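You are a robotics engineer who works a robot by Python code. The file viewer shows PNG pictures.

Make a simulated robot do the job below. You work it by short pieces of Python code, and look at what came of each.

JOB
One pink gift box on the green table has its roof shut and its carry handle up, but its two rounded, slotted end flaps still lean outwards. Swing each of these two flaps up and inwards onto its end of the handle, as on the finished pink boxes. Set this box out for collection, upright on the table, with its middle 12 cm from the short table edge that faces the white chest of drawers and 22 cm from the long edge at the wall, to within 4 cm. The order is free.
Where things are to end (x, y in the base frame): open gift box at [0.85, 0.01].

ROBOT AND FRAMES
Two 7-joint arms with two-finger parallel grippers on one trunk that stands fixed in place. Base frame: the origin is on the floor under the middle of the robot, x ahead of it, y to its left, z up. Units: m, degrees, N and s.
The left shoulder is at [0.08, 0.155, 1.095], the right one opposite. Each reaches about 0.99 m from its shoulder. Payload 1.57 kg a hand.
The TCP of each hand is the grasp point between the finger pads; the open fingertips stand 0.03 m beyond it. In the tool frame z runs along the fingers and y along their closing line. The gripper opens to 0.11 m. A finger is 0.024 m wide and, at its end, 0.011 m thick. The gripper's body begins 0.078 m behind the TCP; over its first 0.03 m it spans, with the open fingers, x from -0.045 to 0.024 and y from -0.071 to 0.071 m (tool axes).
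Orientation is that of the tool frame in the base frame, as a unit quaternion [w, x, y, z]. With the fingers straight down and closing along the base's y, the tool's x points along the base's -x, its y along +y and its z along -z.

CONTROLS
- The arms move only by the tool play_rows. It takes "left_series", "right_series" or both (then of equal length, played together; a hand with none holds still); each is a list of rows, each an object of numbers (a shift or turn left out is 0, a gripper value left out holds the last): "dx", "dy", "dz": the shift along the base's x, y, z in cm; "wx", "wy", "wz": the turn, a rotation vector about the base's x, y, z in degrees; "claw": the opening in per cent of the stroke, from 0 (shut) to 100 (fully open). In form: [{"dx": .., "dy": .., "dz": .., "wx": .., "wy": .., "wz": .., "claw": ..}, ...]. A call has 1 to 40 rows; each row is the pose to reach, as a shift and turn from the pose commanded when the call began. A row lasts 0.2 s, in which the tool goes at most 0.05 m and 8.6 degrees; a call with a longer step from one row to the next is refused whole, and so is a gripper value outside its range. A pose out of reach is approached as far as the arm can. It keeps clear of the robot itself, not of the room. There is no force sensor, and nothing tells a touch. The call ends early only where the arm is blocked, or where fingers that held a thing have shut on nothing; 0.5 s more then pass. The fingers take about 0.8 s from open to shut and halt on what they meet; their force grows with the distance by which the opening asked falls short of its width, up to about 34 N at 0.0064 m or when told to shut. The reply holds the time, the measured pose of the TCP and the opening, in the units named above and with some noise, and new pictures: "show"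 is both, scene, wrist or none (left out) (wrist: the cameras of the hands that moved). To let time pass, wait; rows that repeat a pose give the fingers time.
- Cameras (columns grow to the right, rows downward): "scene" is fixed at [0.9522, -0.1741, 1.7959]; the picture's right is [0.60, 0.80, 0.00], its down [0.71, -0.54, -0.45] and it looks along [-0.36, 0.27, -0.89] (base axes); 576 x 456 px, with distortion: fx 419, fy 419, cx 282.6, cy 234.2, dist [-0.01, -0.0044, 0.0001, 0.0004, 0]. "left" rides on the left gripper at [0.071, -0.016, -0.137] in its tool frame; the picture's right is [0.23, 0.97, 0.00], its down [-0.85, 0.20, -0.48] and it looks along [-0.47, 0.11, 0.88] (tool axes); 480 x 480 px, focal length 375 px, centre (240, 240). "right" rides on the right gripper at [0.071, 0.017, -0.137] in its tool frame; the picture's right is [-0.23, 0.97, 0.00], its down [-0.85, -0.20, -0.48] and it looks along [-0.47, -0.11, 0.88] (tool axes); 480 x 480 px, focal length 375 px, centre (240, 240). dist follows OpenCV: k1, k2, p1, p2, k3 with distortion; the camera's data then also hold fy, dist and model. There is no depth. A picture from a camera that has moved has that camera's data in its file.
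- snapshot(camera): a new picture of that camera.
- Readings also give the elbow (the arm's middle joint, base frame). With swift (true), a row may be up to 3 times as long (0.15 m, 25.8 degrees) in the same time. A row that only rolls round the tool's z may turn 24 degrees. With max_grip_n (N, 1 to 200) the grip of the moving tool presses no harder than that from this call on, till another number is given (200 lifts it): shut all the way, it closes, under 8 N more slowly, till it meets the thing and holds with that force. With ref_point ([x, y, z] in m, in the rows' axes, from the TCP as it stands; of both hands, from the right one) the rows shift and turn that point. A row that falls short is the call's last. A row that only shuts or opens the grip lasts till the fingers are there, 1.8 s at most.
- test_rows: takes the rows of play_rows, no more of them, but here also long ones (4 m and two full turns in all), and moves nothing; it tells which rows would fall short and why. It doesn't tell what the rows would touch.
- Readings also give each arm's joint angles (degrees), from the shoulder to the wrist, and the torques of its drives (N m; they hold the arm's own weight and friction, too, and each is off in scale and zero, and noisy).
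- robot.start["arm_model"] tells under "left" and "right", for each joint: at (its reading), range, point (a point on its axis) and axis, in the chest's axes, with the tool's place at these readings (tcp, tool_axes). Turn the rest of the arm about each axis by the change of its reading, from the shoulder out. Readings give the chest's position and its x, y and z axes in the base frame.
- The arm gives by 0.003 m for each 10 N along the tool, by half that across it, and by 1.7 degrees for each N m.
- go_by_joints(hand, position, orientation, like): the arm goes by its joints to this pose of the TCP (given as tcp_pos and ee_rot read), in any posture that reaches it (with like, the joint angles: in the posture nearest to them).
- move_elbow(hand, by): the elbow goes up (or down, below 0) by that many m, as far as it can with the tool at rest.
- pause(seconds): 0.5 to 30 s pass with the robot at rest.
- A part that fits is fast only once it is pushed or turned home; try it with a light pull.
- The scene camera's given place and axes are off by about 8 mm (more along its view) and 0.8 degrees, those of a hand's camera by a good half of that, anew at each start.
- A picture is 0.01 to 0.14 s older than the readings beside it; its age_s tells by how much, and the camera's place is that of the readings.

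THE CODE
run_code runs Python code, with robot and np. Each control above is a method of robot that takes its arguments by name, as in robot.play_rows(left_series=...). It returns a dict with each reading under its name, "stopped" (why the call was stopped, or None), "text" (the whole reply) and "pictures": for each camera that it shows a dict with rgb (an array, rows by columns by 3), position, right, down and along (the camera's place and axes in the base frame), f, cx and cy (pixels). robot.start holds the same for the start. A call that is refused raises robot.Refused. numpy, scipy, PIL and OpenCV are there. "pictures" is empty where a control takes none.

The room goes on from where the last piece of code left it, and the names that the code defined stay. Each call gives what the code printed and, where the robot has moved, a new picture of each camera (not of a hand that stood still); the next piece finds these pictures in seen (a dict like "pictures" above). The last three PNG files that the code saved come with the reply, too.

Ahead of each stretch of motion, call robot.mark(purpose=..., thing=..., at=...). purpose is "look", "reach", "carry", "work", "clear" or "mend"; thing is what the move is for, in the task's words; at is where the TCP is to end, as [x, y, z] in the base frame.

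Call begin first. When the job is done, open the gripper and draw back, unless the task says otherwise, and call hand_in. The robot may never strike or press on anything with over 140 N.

Request:
begin()

```text
The code runs in /workdir/runs/start0.
time: 0.0
left_tcp_pos: [0.5444, 0.3286, 1.0396]
left_ee_rot: [0.0, -0.001, 1.0, 0.0]
left_grip_width: 0.11
left_joint angles: [14.9, 18.8, -2.6, 102.0, -9.4, 56.7, -12.3]
left_joint torques: [-1.22, -17.36, 1.65, -7.83, 0.22, 0.05, 0.14]
left_elbow: [0.238, 0.2533, 1.4414]
right_tcp_pos: [0.5644, -0.189, 1.0301]
right_ee_rot: [-0.001, 0.0, 1.0, 0.001]
right_grip_width: 0.1102
right_joint angles: [-5.1, 20.8, -7.2, 104.9, -8.2, 54.4, 3.1]
right_joint torques: [-1.56, -11.93, 1.52, -5.79, -0.05, 0.33, -0.14]
right_elbow: [0.2524, -0.2002, 1.4483]
chest position: [0.0821, 0.0001, 1.0948]
chest axes: [[1.0, 0.0004, -0.0031], [-0.0004, 1.0, -0.0003], [0.0031, 0.0003, 1.0]]
at 0 s; pictures: scene, right, left
```

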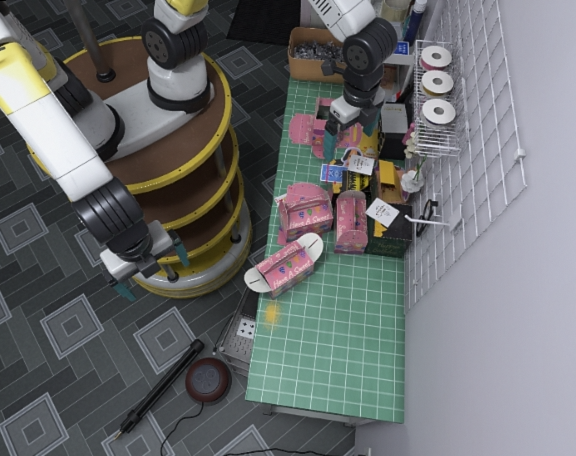

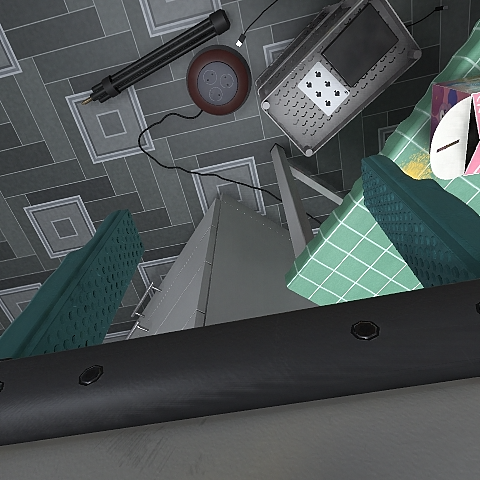

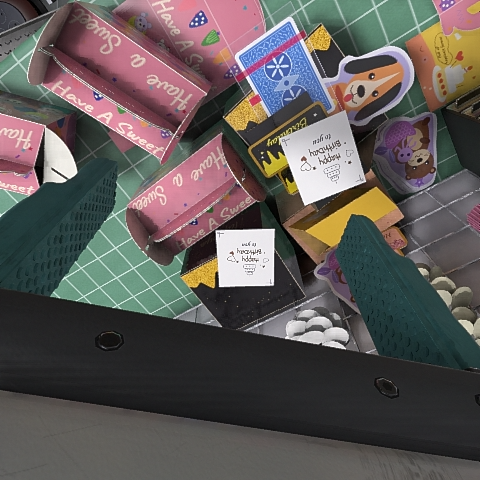

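```python
from PIL import Image
import cv2, json
P=robot.start["pictures"]
for k,v in P.items():
    print(k,{a:(b if a!='rgb' else b.shape) for a,b in v.items()})
print(robot.start.keys())
print(robot.start["arm_model"])
def crop(p,box,s,name):
    im=Image.fromarray(p['rgb']).crop(box)
    im=im.resize((int(im.width*s),int(im.height*s)),Image.BICUBIC); im.save(name)
crop(P['scene'],(230,170,390,320),7,'a.png')
crop(P['scene'],(200,0,480,456),2.5,'b.png')
crop(P['left'],(0,0,300,300),3.5,'c.png')
```

```text
scene {'position': array([ 0.9522, -0.1741,  1.7959]), 'right': array([0.6043, 0.7968, 0.    ]), 'down': array([ 0.7107, -0.539 , -0.4521]), 'along': array([-0.3602,  0.2732, -0.892 ]), 'f': 419.0, 'cx': 282.6, 'cy': 234.2, 'fy': 419.0, 'dist': array([-0.01  , -0.0044,  0.0001,  0.0004,  0.    ]), 'model': 'radial', 'age_s': 0.032, 'rgb': (456, 576, 3)}
right {'position': array([ 0.4924, -0.1713,  1.1667]), 'right': array([2.271e-01, 9.738e-01, 9.000e-04]), 'down': array([ 0.8552, -0.1998,  0.4784]), 'along': array([ 0.4661, -0.1079, -0.8781]), 'f': 374.6, 'cx': 240.0, 'cy': 240.0, 'age_s': 0.023, 'rgb': (480, 480, 3)}
left {'position': array([0.473 , 0.3125, 1.1759]), 'right': array([-2.284e-01,  9.735e-01, -2.000e-04]), 'down': array([0.8556, 0.2008, 0.4771]), 'along': array([ 0.4645,  0.1087, -0.8789]), 'f': 374.6, 'cx': 240.0, 'cy': 240.0, 'age_s': 0.029, 'rgb': (480, 480, 3)}
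dict_keys(['stopped', 'text', 'time', 'left_tcp_pos', 'left_ee_rot', 'left_grip_width', 'left_joint angles', 'left_joint torques', 'left_elbow', 'right_tcp_pos', 'right_ee_rot', 'right_grip_width', 'right_joint angles', 'right_joint torques', 'right_elbow', 'chest position', 'chest axes', 'pictures', 'arm_model'])
{'left': {'at': [14.91, 18.85, -2.58, 101.95, -9.43, 56.71, -12.3], 'range': [[-129.0, 129.0], [-84.0, 118.0], [-147.0, 147.0], [2.0, 147.0], [-164.0, 164.0], [-115.0, 115.0], [-172.0, 172.0]], 'point': [[-0.003, 0.1308, -0.1477], [-0.0034, 0.1546, 0.0004], [0.033, 0.182, 0.1089], [0.1527, 0.2548, 0.3481], [0.2627, 0.2853, 0.3194], [0.4566, 0.3275, 0.1906], [0.4569, 0.3276, 0.1206]], 'axis': [[-0.0031, 0.159, 0.9873], [-0.2568, 0.954, -0.1544], [-0.3093, -0.2325, -0.9221], [-0.2979, 0.9445, -0.1383], [-0.8195, -0.1787, 0.5445], [-0.2136, 0.9769, -0.0008], [-0.0053, -0.0003, 1.0]], 'slides': [False, False, False, False, False, False, False], 'tcp': [0.4578, 0.3276, -0.0524], 'tool_axes': [[-1.0, -0.0005, -0.0053], [-0.0005, 1.0, 0.0003], [0.0053, 0.0003, -1.0]]}, 'right': {'at': [-5.07, 20.76, -7.16, 104.85, -8.15, 54.43, 3.09], 'range': [[-129.0, 129.0], [-84.0, 118.0], [-147.0, 147.0], [2.0, 147.0], [-164.0, 164.0], [-115.0, 115.0], [-172.0, 172.0]], 'point': [[-0.003, -0.1314, -0.1478], [-0.0034, -0.1554, 0.0003], [0.0378, -0.1693, 0.1096], [0.17, -0.2012, 0.3512], [0.283, -0.2005, 0.3181], [0.4758, -0.19, 0.1816], [0.4762, -0.19, 0.1116]], 'axis': [[0.0031, 0.1596, -0.9872], [-0.0889, 0.9833, 0.1587], [0.3501, -0.1183, 0.9292], [0.028, 0.9929, 0.1159], [0.8153, 0.0444, -0.5774], [-0.0543, 0.9985, 0.0001], [0.0053, 0.0004, -1.0]], 'slides': [False, False, False, False, False, False, False], 'tcp': [0.4771, -0.1899, -0.0614], 'tool_axes': [[-1.0, -0.0004, -0.0053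], [-0.0004, 1.0, 0.0004], [0.0053, 0.0004, -1.0]]}}
at 0 s; pictures: a.png, b.png, c.png
```

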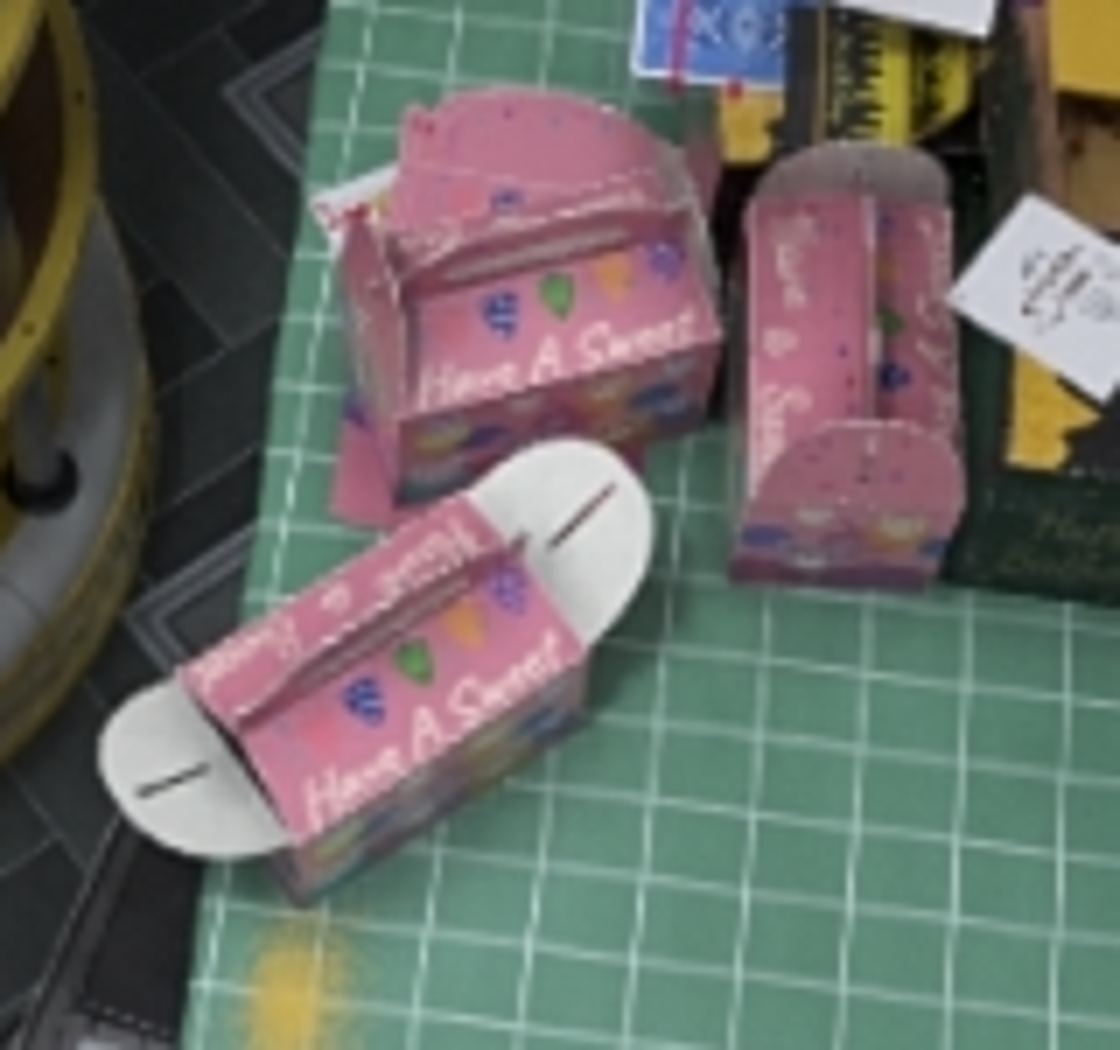

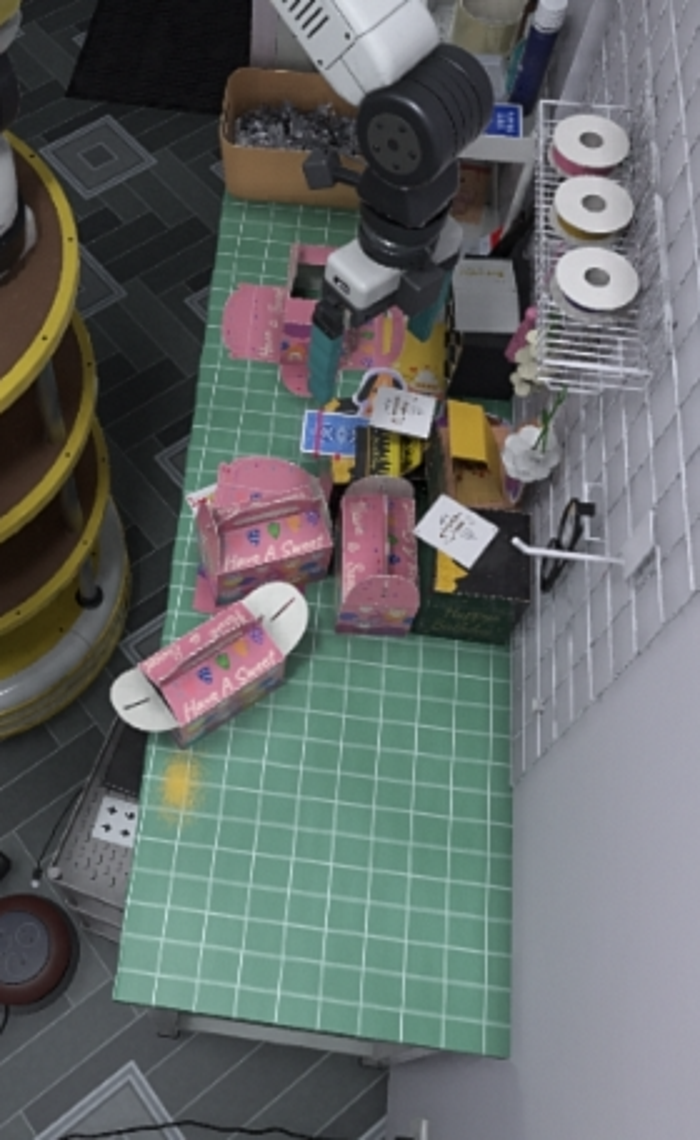

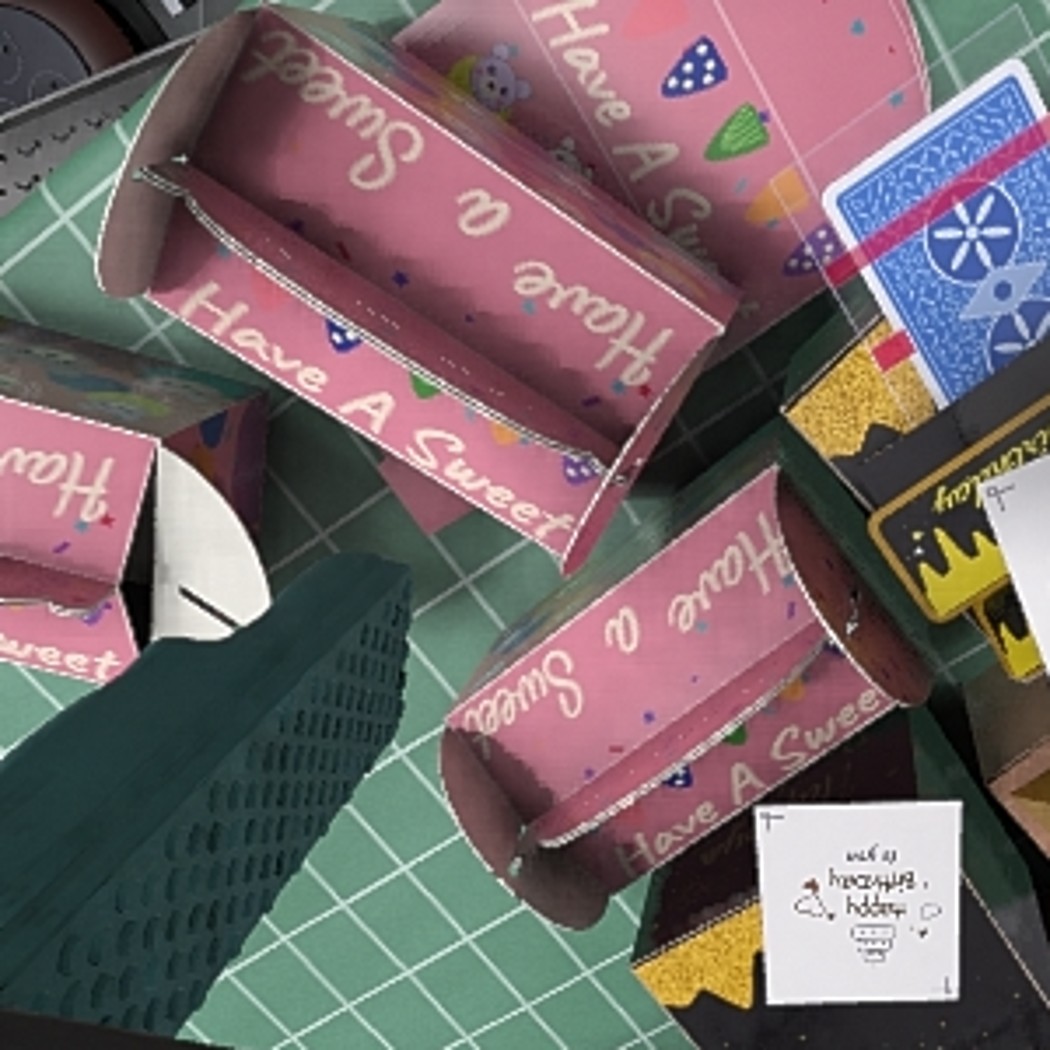

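```python
def avg(cam,n=6):
    ps=[robot.snapshot(camera=cam)['pictures'][cam] for i in range(n)]
    p=dict(ps[0]); p['rgb']=np.mean([q['rgb'].astype(float) for q in ps],0).round().astype(np.uint8)
    for k in ('position','right','down','along'): p[k]=np.mean([q[k] for q in ps],0)
    return p
S0=avg('scene');L0=avg('left');R0=avg('right')
from PIL import ImageDraw
def crop(p,box,s,name,step=10,pts=None,lines=None):
    im=Image.fromarray(p['rgb']).crop(box)
    im=im.resize((int(im.width*s),int(im.height*s)),Image.LANCZOS)
    d=ImageDraw.Draw(im)
    T=lambda u,v:((u+0.5-box[0])*s,(v+0.5-box[1])*s)
    for u in range((box[0]//step+1)*step,box[2],step):
        x=T(u,0)[0]; d.line([(x,0),(x,8)],fill='yellow'); d.text((x+2,8),str(u),fill='yellow')
    for v in range((box[1]//step+1)*step,box[3],step):
        y=T(0,v)[1]; d.line([(0,y),(8,y)],fill='yellow'); d.text((10,y-5),str(v),fill='yellow')
    if pts is not None:
        for u,v in pts:
            x,y=T(u,v); d.ellipse([x-3,y-3,x+3,y+3],outline='cyan')
    if lines is not None:
        for l in lines:
            d.line([T(*q) for q in l],fill='cyan')
    if name: im.save(name)
    return im
crop(S0,(235,220,335,310),11,'a.png')
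crop(L0,(0,80,110,210),8,'b.png')
crop(R0,(390,60,480,190),8,'c.png')
```

```text
at 0 s; pictures: a.png, b.png, c.png
```

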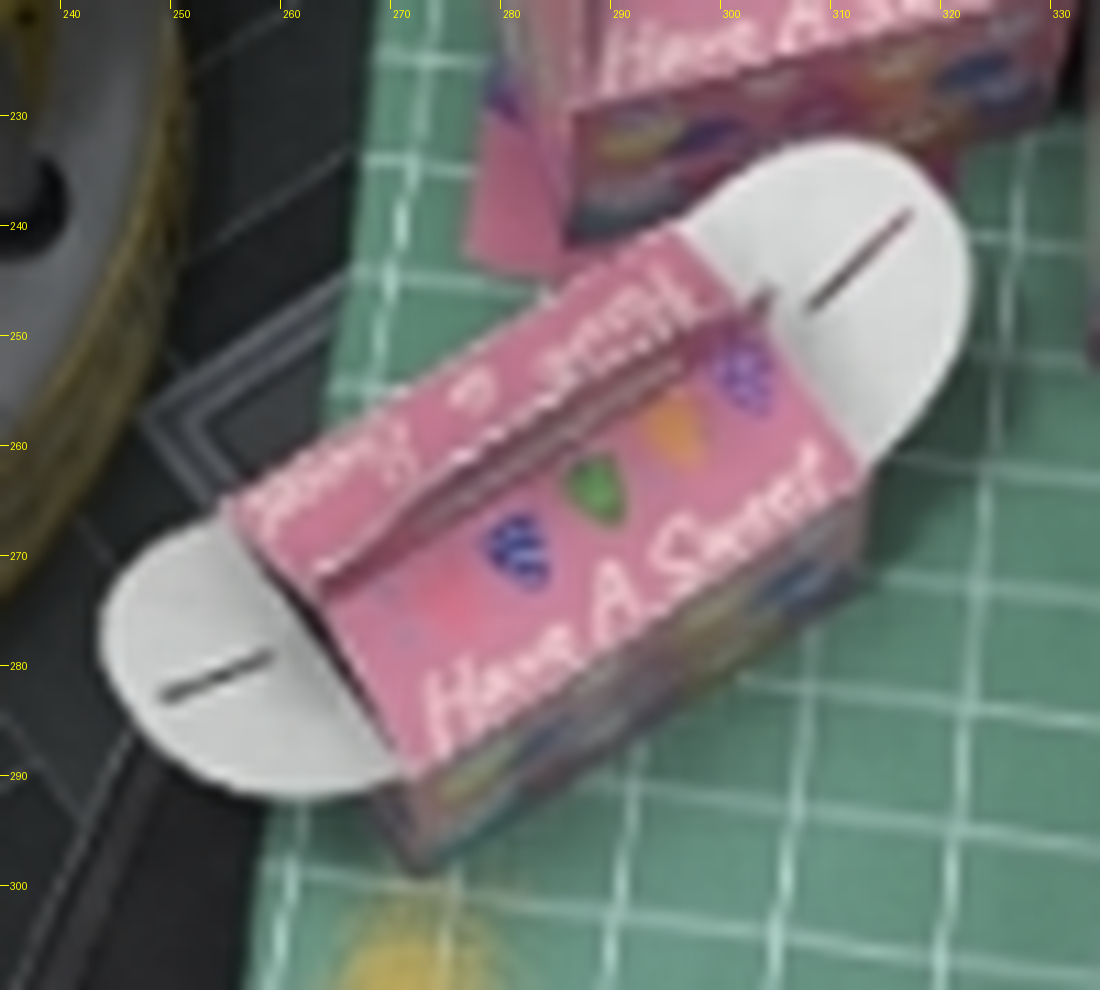

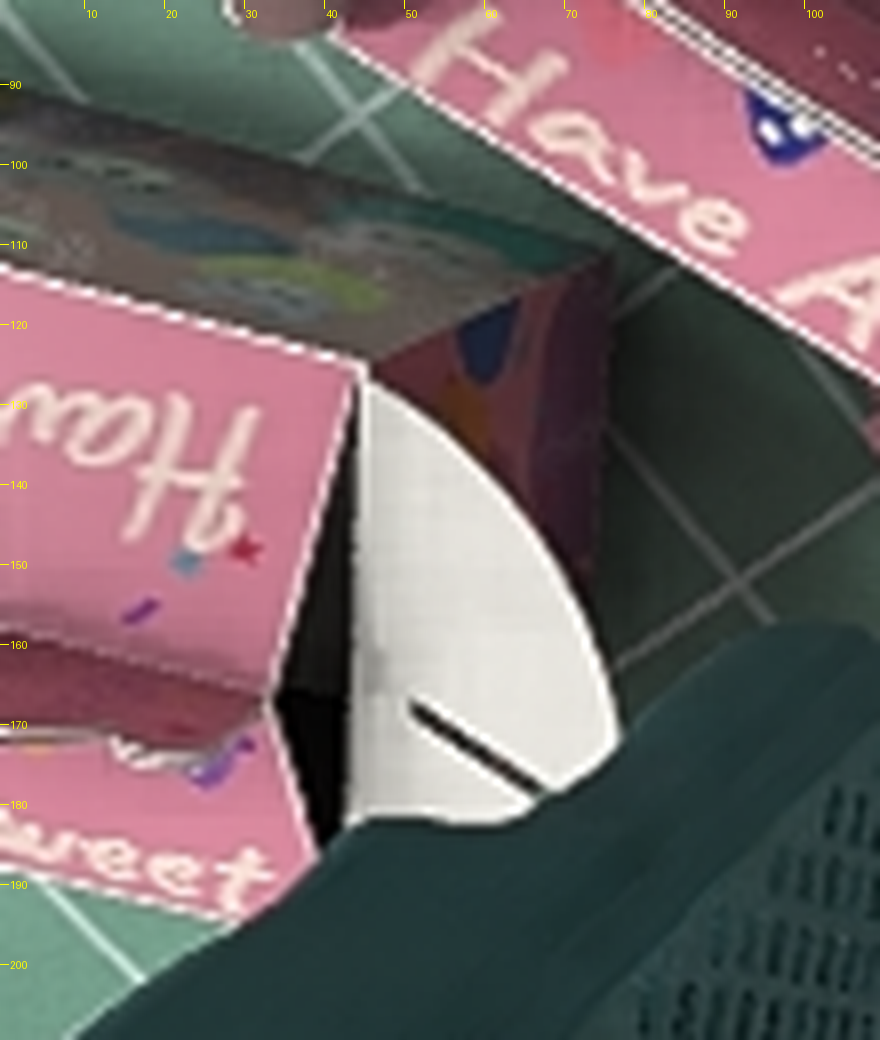

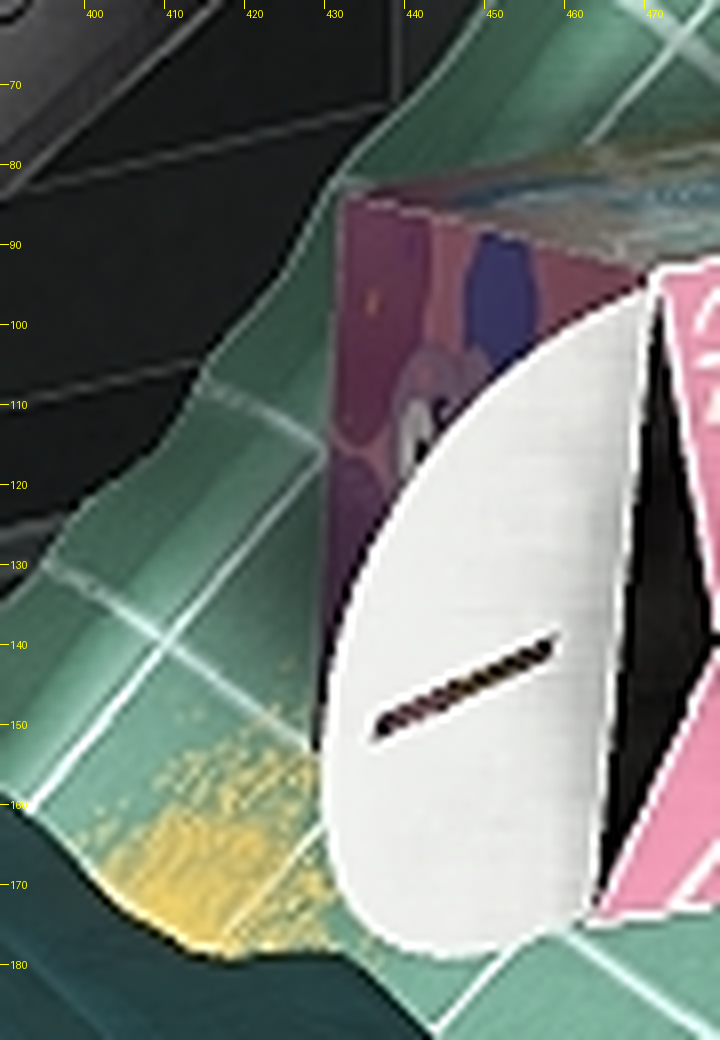

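```python
from scipy.spatial.transform import Rotation as Rot
from scipy.optimize import least_squares
np.set_printoptions(precision=4,suppress=True,linewidth=160)
def axes(p): 
    return np.array([p['right'],p['down'],p['along']]).T
def ray(p,uv):
    K=np.array([[p['f'],0,p['cx']],[0,p.get('fy',p['f']),p['cy']],[0,0,1.]])
    n=cv2.undistortPoints(np.array([[uv]],float),K,np.array(p.get('dist',np.zeros(5)),float))[0,0]
    d=axes(p)@np.array([n[0],n[1],1]); return np.array(p['position']),d/np.linalg.norm(d)
def proj(p,X):
    X=np.atleast_2d(X); c=(X-p['position'])@axes(p); x=c[:,0]/c[:,2]; y=c[:,1]/c[:,2]
    if 'dist' in p:
        k1,k2,p1,p2,k3=p['dist']; r=x*x+y*y; g=1+k1*r+k2*r*r+k3*r**3
        x,y=x*g+2*p1*x*y+p2*(r+2*x*x), y*g+p1*(r+2*y*y)+2*p2*x*y
    return np.stack([p['f']*x+p['cx'],p.get('fy',p['f'])*y+p['cy']],1)
def tri(*obs):
    A=np.zeros((3,3));b=np.zeros(3)
    for p,uv in obs:
        o,d=ray(p,uv);M=np.eye(3)-np.outer(d,d);A+=M;b+=M@o
    X=np.linalg.solve(A,b)
    return X,[np.round(proj(p,X)[0]-uv,1) for p,uv in obs]
def onz(p,uv,z):
    o,d=ray(p,uv); return o+d*(z-o[2])/d[2]
print('top NR',tri((S0,(255,264.5)),(R0,(471.3,93.5))))
print('top FR',tri((S0,(271.3,290)),(R0,(463.3,174.5))))
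print('top NL',tri((S0,(296.3,239.7)),(L0,(44.7,125))))
print('slot R in',tri((S0,(259.3,279)),(R0,(458.8,140.3))))
print('slot R out',tri((S0,(249,283)),(R0,(436.3,150.7))))
print('slot L in',tri((S0,(307.7,247.8)),(L0,(50.7,167.5))))
crop(R0,(270,150,480,320),5,'a.png')
crop(S0,(235,230,425,440),5.5,'b.png')
crop(L0,(20,150,280,340),4.5,'c.png')
```

```text
top NR (array([0.5823, 0.0185, 0.814 ]), [array([-0.1,  0.2]), array([ 0.5, -0.3])])
top FR (array([0.6599, 0.0139, 0.8117]), [array([ 0.4, -0.8]), array([-2.4,  1.1])])
top NL (array([0.588 , 0.1473, 0.8082]), [array([0., 0.]), array([-0. , -0.1])])
slot R in (array([0.6213, 0.0051, 0.8189]), [array([ 0.3, -0.5]), array([-1.7,  0.8])])
slot R out (array([ 0.6201, -0.0233,  0.836 ]), [array([ 0.4, -0.7]), array([-2.5,  1.2])])
slot L in (array([0.6268, 0.1549, 0.8143]), [array([0.3, 0. ]), array([-0.5, -0.5])])
at 0 s; pictures: a.png, b.png, c.png
```

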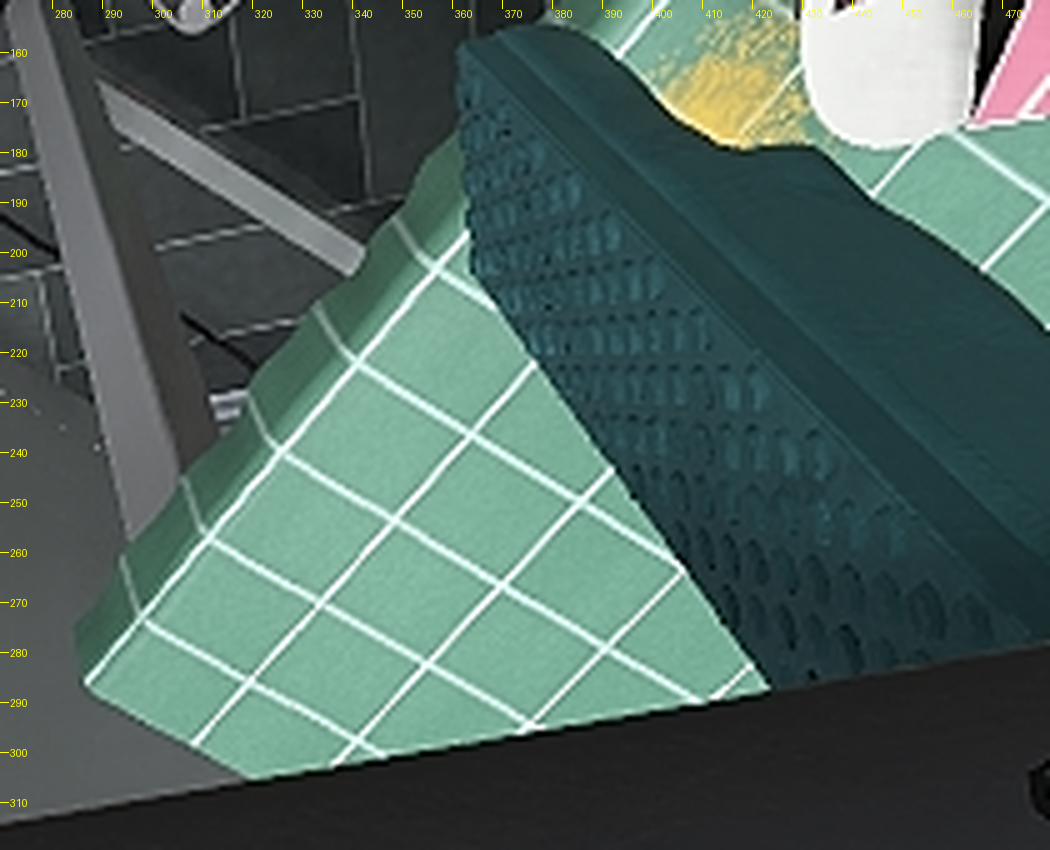

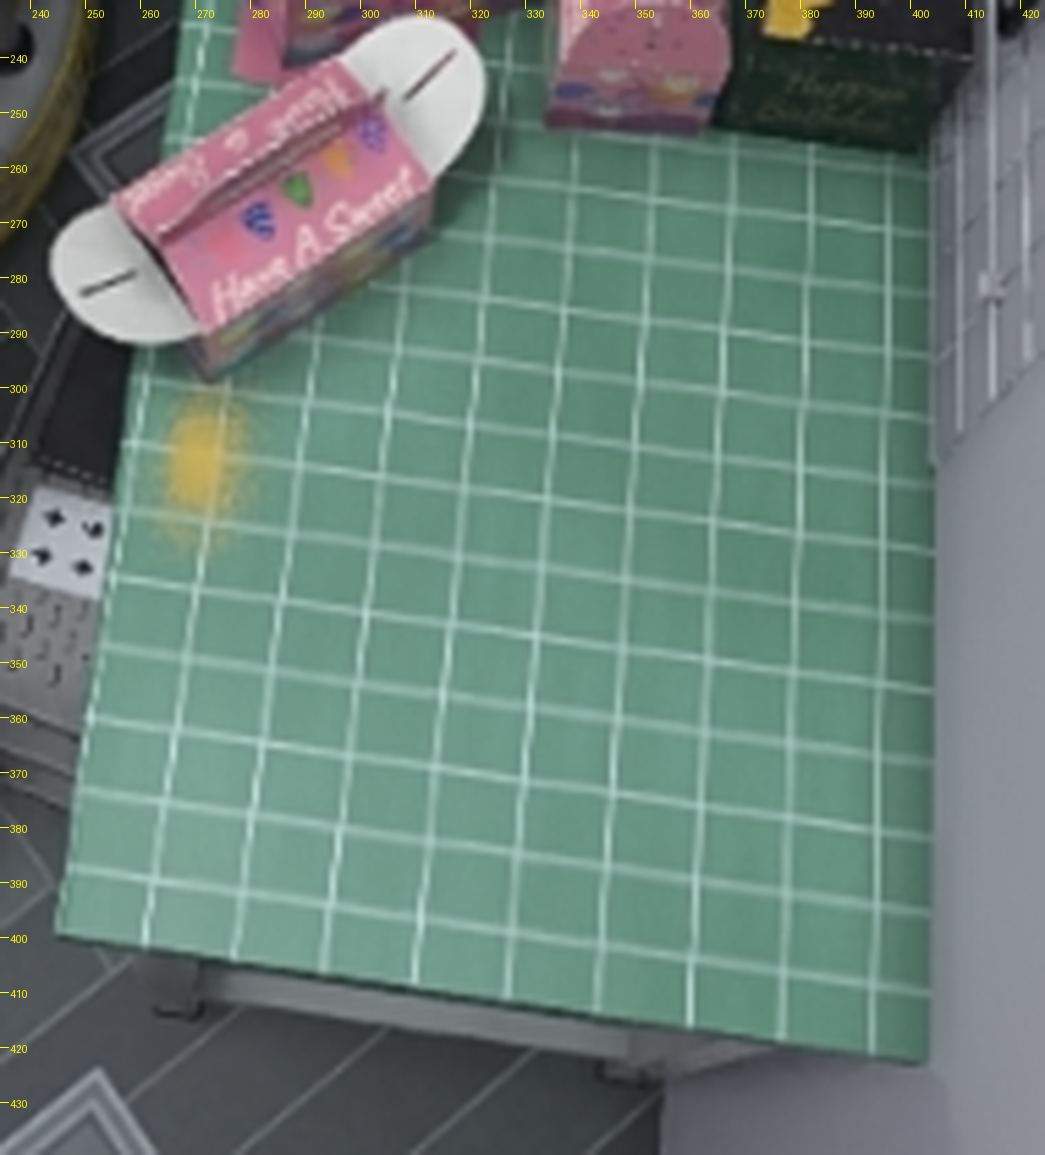

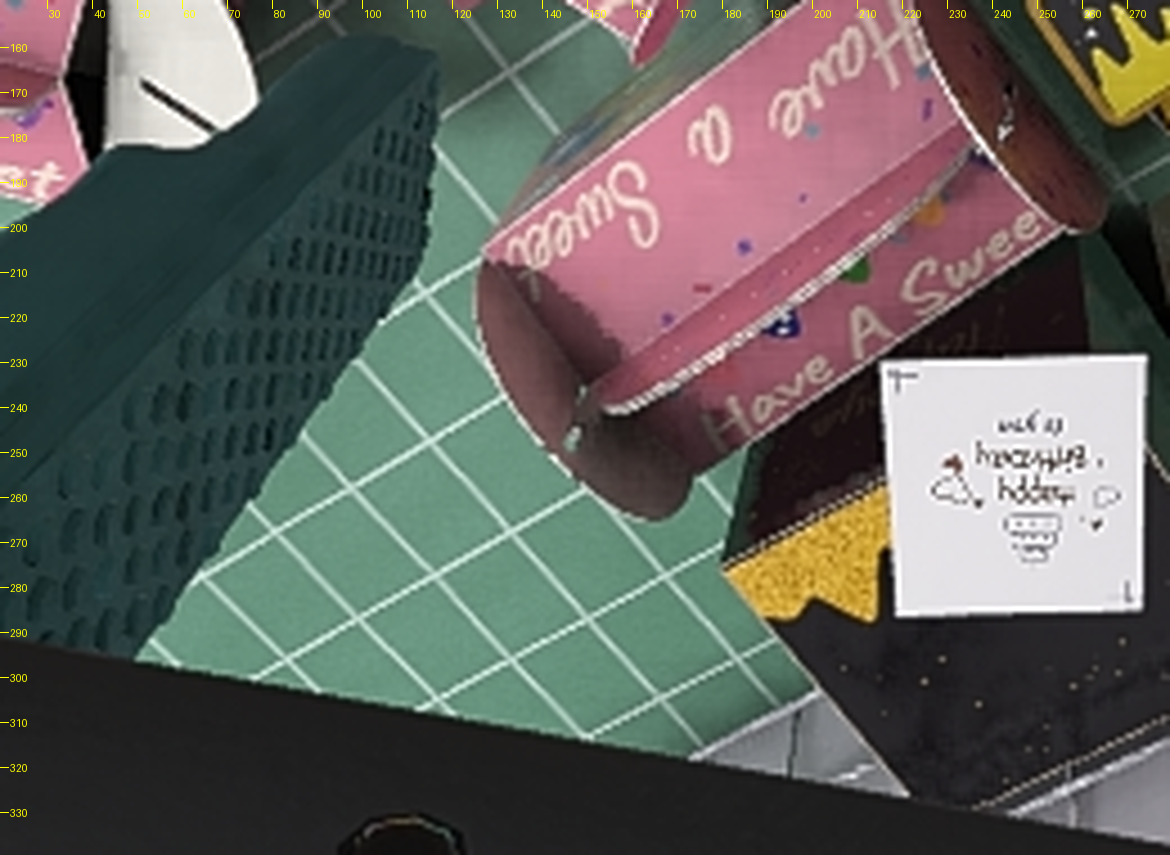

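```python
for s,r in [((261.8,389.8),(319.3,285.8)),((278.3,392.2),(341,297.8)),((244.5,399.5),(286.5,286.3))]:
    print(tri((S0,s),(R0,r)))
def rect(p,z,x0=0.4,x1=1.1,y0=-0.25,y1=0.45,res=0.001):
    xs=np.arange(x1,x0,-res);ys=np.arange(y1,y0,-res)
    X,Y=np.meshgrid(xs,ys,indexing='ij')
    uv=proj(p,np.stack([X.ravel(),Y.ravel(),np.full(X.size,z)],1)).astype(np.float32)
    return cv2.remap(p['rgb'],uv[:,0].reshape(X.shape),uv[:,1].reshape(X.shape),cv2.INTER_CUBIC)
z=0.75
a=rect(S0,z);b=rect(L0,z);c=rect(R0,z)
Image.fromarray(np.vstack([np.hstack([a,b]),np.hstack([c,(a/3+b/3+c/3).astype(np.uint8)])])).save('a.png')
print(onz(S0,(272.5,299),z),onz(R0,(432,83.5),z),onz(L0,(76.5,111),z))
```

```text
(array([ 0.8248, -0.1362,  0.7267]), [array([ 1.4, -1.3]), array([-3.1,  0.7])])
(array([ 0.8531, -0.108 ,  0.7271]), [array([ 1.3, -1.3]), array([-3. ,  0.7])])
(array([ 0.8175, -0.1821,  0.723 ]), [array([ 1.5, -1.2]), array([-3. ,  0.6])])
[0.6642 0.0114 0.75  ] [0.5795 0.0123 0.75  ] [0.5831 0.1552 0.75  ]
at 0 s; pictures: a.png
```

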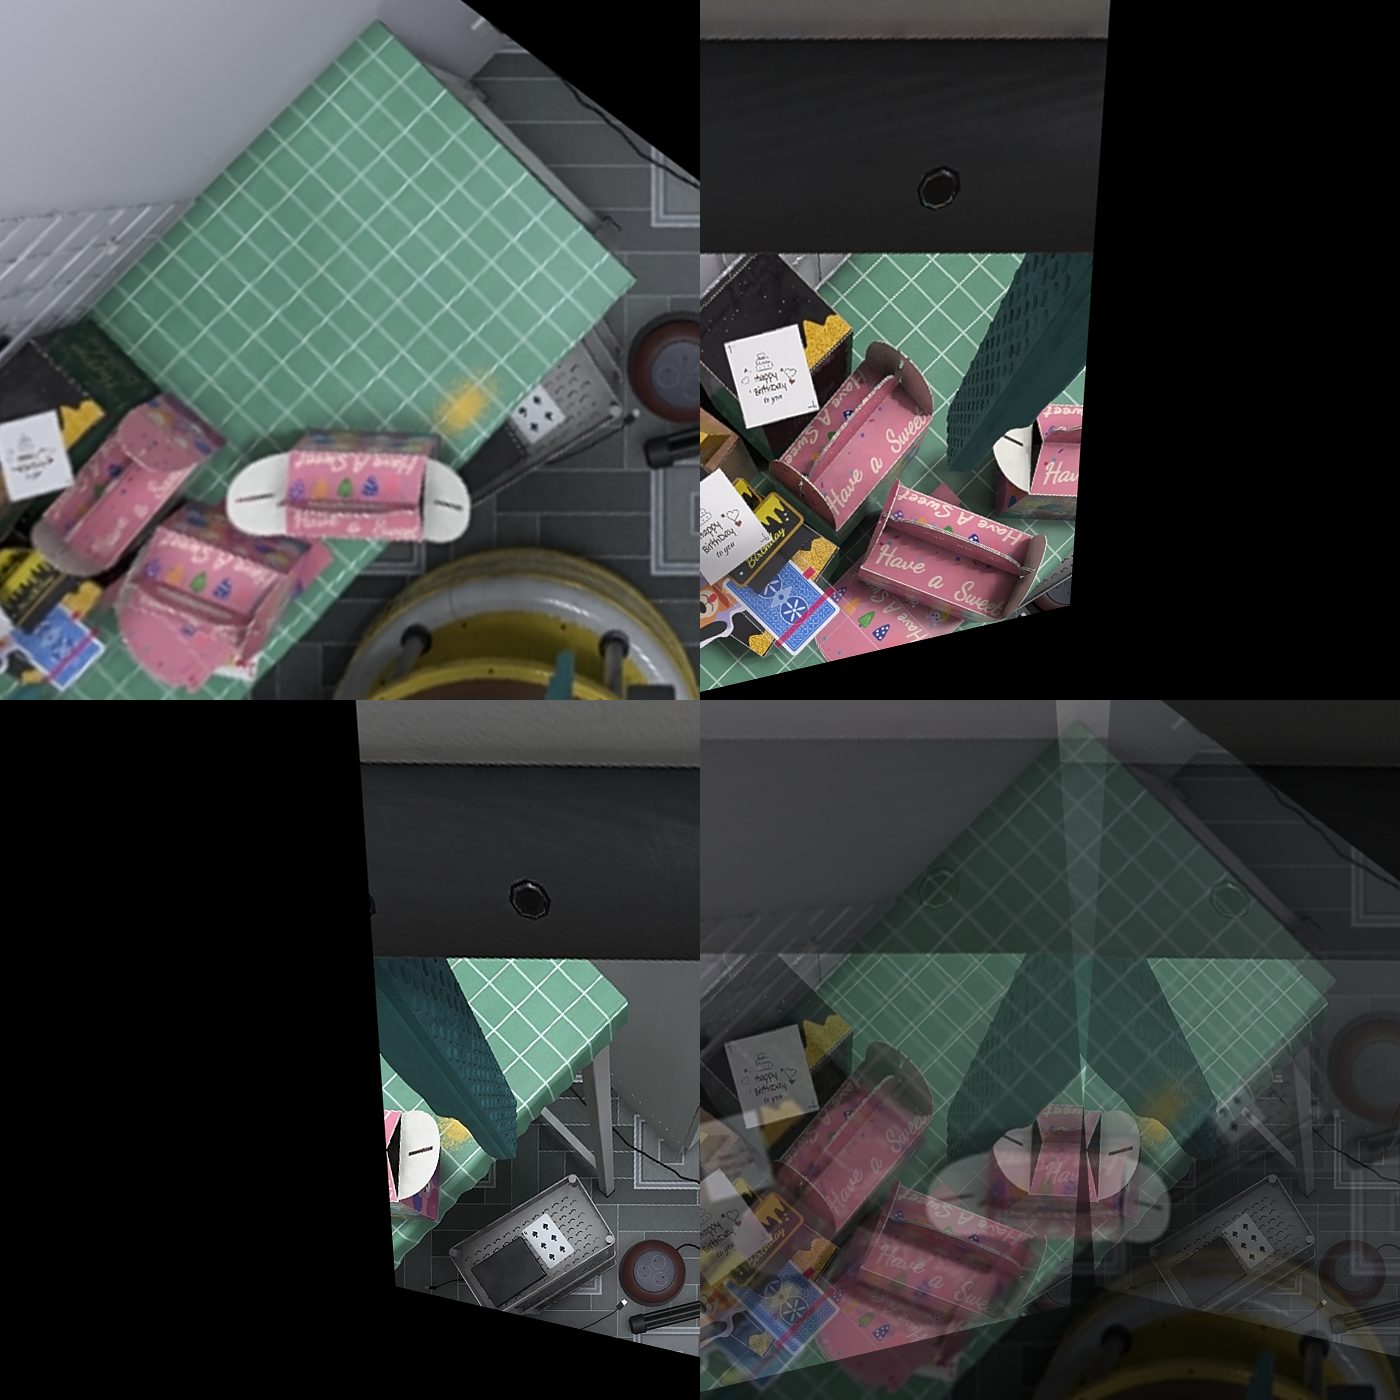

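```python
z=0.728
g10=onz(S0,(261.8,389.8),z); g90=onz(S0,(393.3,409),z)
ei=(g90-g10)/8; sp=np.linalg.norm(ei); ang=np.arctan2(ei[1],ei[0]); print(sp,np.degrees(ang))
G=np.array([*(g10-ei)[:2],z,ang,sp,sp*0.8])
print(onz(S0,(263.3,376),z)-g10)
def gridpt(G,i,j):
    e1=np.array([np.cos(G[3]),np.sin(G[3]),0]);e2=np.array([-e1[1],e1[0],0])
    return G[:3]+e1*i*G[4]+e2*j*G[5]
def findcross(p,X,G,rad=0.012):
    e1=np.array([np.cos(G[3]),np.sin(G[3]),0]);e2=np.array([-e1[1],e1[0],0])
    res=0.0005; h=0.011; n=int((rad+h)/res); t=np.arange(-n,n+1)*res
    A,B=np.meshgrid(t,t,indexing='ij')
    W=X+A[...,None]*e1+B[...,None]*e2
    uv=proj(p,W.reshape(-1,3)).astype(np.float32)
    im=cv2.remap(p['rgb'],uv[:,0].reshape(A.shape),uv[:,1].reshape(A.shape),cv2.INTER_CUBIC).astype(np.float32)
    m=int(h/res); tt=np.arange(-m,m+1)*res; a,b=np.meshgrid(tt,tt,indexing='ij')
    sg=0.0022 if 'dist' in p else 0.0013
    T=np.maximum(np.exp(-a*a/2/sg**2),np.exp(-b*b/2/sg**2)).astype(np.float32)
    r=cv2.matchTemplate(im[...,0].copy(),T,cv2.TM_CCOEFF_NORMED)
    k=np.unravel_index(np.argmax(r),r.shape)
    patch=im[k[0]:k[0]+2*m+1,k[1]:k[1]+2*m+1]
    green=np.mean(patch[...,1]>patch[...,0]+4)
    Y=X+(t[k[0]+m])*e1+(t[k[1]+m])*e2
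    return proj(p,Y)[0],r[k],green,Y
G[5]=0.0345
for j in range(0,12):
    uv,sc,gr,Y=findcross(S0,gridpt(G,6,j),G); print(j,uv,sc,gr,Y-gridpt(G,6,j))
```

```text
0.039329605987239405 44.94491555187891
[-0.0236  0.0216  0.    ]
0 [343.8853 401.382 ] 0.9287952 1.0 [0.     0.0014 0.    ]
1 [344.654  387.0966] 0.9077093 1.0 [ 0.0011 -0.0004  0.    ]
2 [345.7935 373.4738] 0.9067468 1.0 [ 0.0032 -0.0018  0.    ]
3 [346.6994 360.1883] 0.93593943 1.0 [ 0.0049 -0.0035  0.    ]
4 [347.5662 347.4556] 0.9431189 1.0 [ 0.0071 -0.0057  0.    ]
5 [348.2263 334.8321] 0.93310744 1.0 [ 0.0085 -0.0078  0.    ]
6 [349.113  321.8083] 0.8223692 1.0 [ 0.0088 -0.0081  0.    ]
7 [350.2723 304.7524] 0.5954413 1.0 [ 0.0007 -0.      0.    ]
8 [351.7842 288.013 ] 0.90757096 1.0 [-0.0074  0.0096  0.    ]
9 [352.3691 276.569 ] 0.95001966 1.0 [-0.0067  0.0081  0.    ]
10 [353.0974 265.7732] 0.9244093 1.0 [-0.0049  0.0064  0.    ]
11 [353.6277 255.219 ] 0.7649296 0.6982716049382716 [-0.0035  0.0042  0.    ]
at 0 s; pictures: none, as the robot has not moved
```

```python
G[5]=0.0323; G[1]+=0.001
def collect(p,G,irange=range(1,10),jrange=range(0,16),thr=0.8,rad=0.012):
    out=[]
    H,W=p['rgb'].shape[:2]
    for i in irange:
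        for j in jrange:
            X=gridpt(G,i,j)
            if (X-p['position'])@p['along']<0.05: continue
            u=proj(p,X)[0]
            if not(8<u[0]<W-8 and 8<u[1]<H-8): continue
            uv,sc,gr,Y=findcross(p,X,G,rad)
            if sc>thr and gr>0.93: out.append((i,j,uv,Y-X))
    return out
gs=collect(S0,G);gl=collect(L0,G,rad=0.015);gr_=collect(R0,G,rad=0.015)
for g in (gs,gl,gr_):
    print(len(g),np.mean([o[3] for o in g],0),np.std([o[3] for o in g],0))
for o in gl+gr_: print(o)
```

```text
96 [ 0.0009 -0.0006  0.    ] [0.0009 0.0008 0.    ]
12 [ 0.0005 -0.002   0.    ] [0.0006 0.0009 0.    ]
8 [-0.0005  0.0073  0.    ] [0.0007 0.0006 0.    ]
(6, 7, array([ 80.8358, 267.6781]), array([-0.    , -0.0007,  0.    ]))
(6, 8, array([ 97.7457, 257.9938]), array([ 0.0011, -0.0011,  0.    ]))
(6, 9, array([115.1964, 247.5873]), array([ 0.0014, -0.0014,  0.    ]))
(7, 6, array([ 83.1784, 296.0182]), array([-0.0007, -0.0007,  0.    ]))
(7, 7, array([ 99.1553, 286.9124]), array([-0.    , -0.0014,  0.    ]))
(7, 8, array([115.8648, 277.3889]), array([ 0.0004, -0.0018,  0.    ]))
(7, 9, array([133.0771, 267.5789]), array([ 0.0007, -0.0021,  0.    ]))
(8, 8, array([132.9217, 296.0719]), array([ 0.0004, -0.0025,  0.    ]))
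(8, 9, array([150.097 , 287.0582]), array([ 0.0011, -0.0025,  0.    ]))
(8, 10, array([167.3483, 277.2929]), array([ 0.0011, -0.0032,  0.    ]))
(9, 9, array([166.2749, 304.6958]), array([-0.    , -0.0028,  0.    ]))
(9, 10, array([183.2093, 295.8387]), array([ 0.0007, -0.0035,  0.    ]))
(1, 0, array([319.3853, 285.7624]), array([-0.0018,  0.0081,  0.    ]))
(1, 1, array([333.6859, 270.0504]), array([-0.0011,  0.0081,  0.    ]))
(1, 2, array([348.4182, 253.3837]), array([-0.0007,  0.0078,  0.    ]))
(1, 3, array([363.7043, 236.5923]), array([0.0007, 0.0071, 0.    ]))
(2, 1, array([354.91  , 282.4224]), array([-0.0011,  0.0074,  0.    ]))
(2, 2, array([369.643 , 266.6436]), array([-0.0003,  0.0067,  0.    ]))
(2, 3, array([385.6442, 249.9723]), array([0.0004, 0.0067, 0.    ]))
(3, 2, array([390.7995, 279.0481]), array([-0.0003,  0.0067,  0.    ]))
at 0 s; pictures: none, as the robot has not moved
```

```python
def adj(p,d):
    # d: offset in camera's own axes (3 shift, 3 rotvec)
    q=dict(p);A=axes(p);U,_,Vt=np.linalg.svd(A);A=U@Vt
    q['position']=np.array(p['position'])+A@d[:3]
    A=A@Rot.from_rotvec(d[3:]).as_matrix()
    q['right'],q['down'],q['along']=A.T
    return q
# box local coords: (v across (+x), u along (+y), h up)
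def bw(pose,z0,q):
    c,s=np.cos(pose[2]),np.sin(pose[2]);q=np.atleast_2d(q)
    return np.stack([pose[0]+c*q[:,0]-s*q[:,1],pose[1]+s*q[:,0]+c*q[:,1],z0+q[:,2]],1)
def bpts(D,aL,aR):
    W,L,H,Hr,r0,r1=D[:6]
    o={}
    for n,sv in(('N',-1),('F',1)):
        for m,su in(('R',-1),('L',1)):
            o['t'+n+m]=(sv*W,su*L,H);o['b'+n+m]=(sv*W,su*L,0)
    for m,su,a in(('R',-1,aR),('L',1,aL)):
        o['ridge'+m]=(0,su*D[6],Hr)
        o['si'+m]=(0,su*(L+r0*np.sin(a)),H+r0*np.cos(a));o['so'+m]=(0,su*(L+r1*np.sin(a)),H+r1*np.cos(a))
    return o
obsS={'tNR':(255,264.5),'tNL':(296.3,239.7),'tFL':(313.6,262.3),'tFR':(271.3,290),'bFR':(272.5,299),'bFL':(312.7,272.5),'siR':(259.3,279),'soR':(249,283),'siL':(307.7,247.8),'soL':(317.4,238.7),'ridgeR':(263.5,274)}
obsL={'tNL':(44.7,125),'bNL':(76.5,111),'ridgeL':(33,167),'siL':(50.7,167.5)}
obsR={'tNR':(471.3,93.5),'bNR':(432,83.5),'tFR':(463.3,174.5),'siR':(458.8,140.3),'soR':(436.3,150.7),'ridgeR':(479.5,139)}
def res(x):
    Gx=x[:6];pose=x[6:9];D=x[9:16];aL,aR=x[16:18];r=[]
    bp=bpts(D,aL,aR)
    for p,d,g,ob,sg in((S0,x[18:24],gs,obsS,1),(L0,x[24:30],gl,obsL,.55),(R0,x[30:36],gr_,obsR,.55)):
        q=adj(p,d)
        for i,j,uv,_ in g: r+=list((proj(q,gridpt(Gx,i,j))[0]-uv)/0.4)
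        for k,uv in ob.items(): r+=list((proj(q,bw(pose,Gx[2],bp[k]))[0]-uv)/0.6)
        r+=list(d[:3]/(0.005*sg))+list(d[3:]/np.radians(0.5*sg))
    return np.array(r)
x0=np.r_[G,0.623,0.08,-0.03,0.04,0.067,0.075,0.09,0.015,0.045,0.067,1,1,np.zeros(18)]
sol=least_squares(res,x0,x_scale=0.01);x=sol.x
sd=np.sqrt(np.diag(np.linalg.inv(sol.jac.T@sol.jac)))
print(np.sqrt(np.mean(sol.fun**2)));print('G',x[:6],sd[:6]);print('pose',x[6:9],sd[6:9]);print('D',x[9:16],sd[9:16]);print(np.degrees(x[16:18]),np.degrees(sd[16:18]));print(x[18:].reshape(3,6))
G=x[:6].copy();pose0=x[6:9].copy();D=x[9:16].copy();aL0,aR0=x[16:18];dS,dL,dR=x[18:].reshape(3,6)
S=adj(S0,dS);Lc=adj(L0,dL);Rc=adj(R0,dR);Z0=G[2]
c1=onz(S,(244.5,399.5),Z0);c2=onz(S,(403.3,422.7),Z0);c3=onz(S,(404,258),Z0)
print(c1,c2,c3)
e=(c2-c1)/np.linalg.norm(c2-c1);f=(c3-c2)/np.linalg.norm(c3-c2)
print('target',c2-0.22*e+0.12*f)
crop(L0,(20,0,120,100),10,'a.png');crop(L0,(140,80,280,210),7.5,'b.png');crop(S0,(270,175,375,260),10,'c.png')
```

```text
0.40237946665789004
G [ 0.8011 -0.1642  0.7235  0.784   0.0392  0.0319] [0.0028 0.0026 0.0041 0.0035 0.0002 0.0002]
pose [ 0.6271  0.0819 -0.0405] [0.0022 0.0022 0.005 ]
D [0.039  0.0649 0.0802 0.0957 0.0124 0.0464 0.0617] [0.0004 0.0005 0.0011 0.0015 0.0008 0.0013 0.0008]
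[54.4552 58.3223] [3.3929 1.3446]
[[ 0.0002  0.0011  0.0055 -0.0027  0.0029 -0.0019]
 [ 0.0022  0.0011  0.0005 -0.0007  0.0014 -0.0007]
 [-0.0027  0.0009 -0.0012 -0.0027 -0.0056 -0.0022]]
[ 0.8218 -0.1843  0.7235] [1.0871 0.0817 0.7235] [0.7874 0.3787 0.7235]
target [0.8465 0.0104 0.7235]
at 0 s; pictures: a.png, b.png, c.png
```

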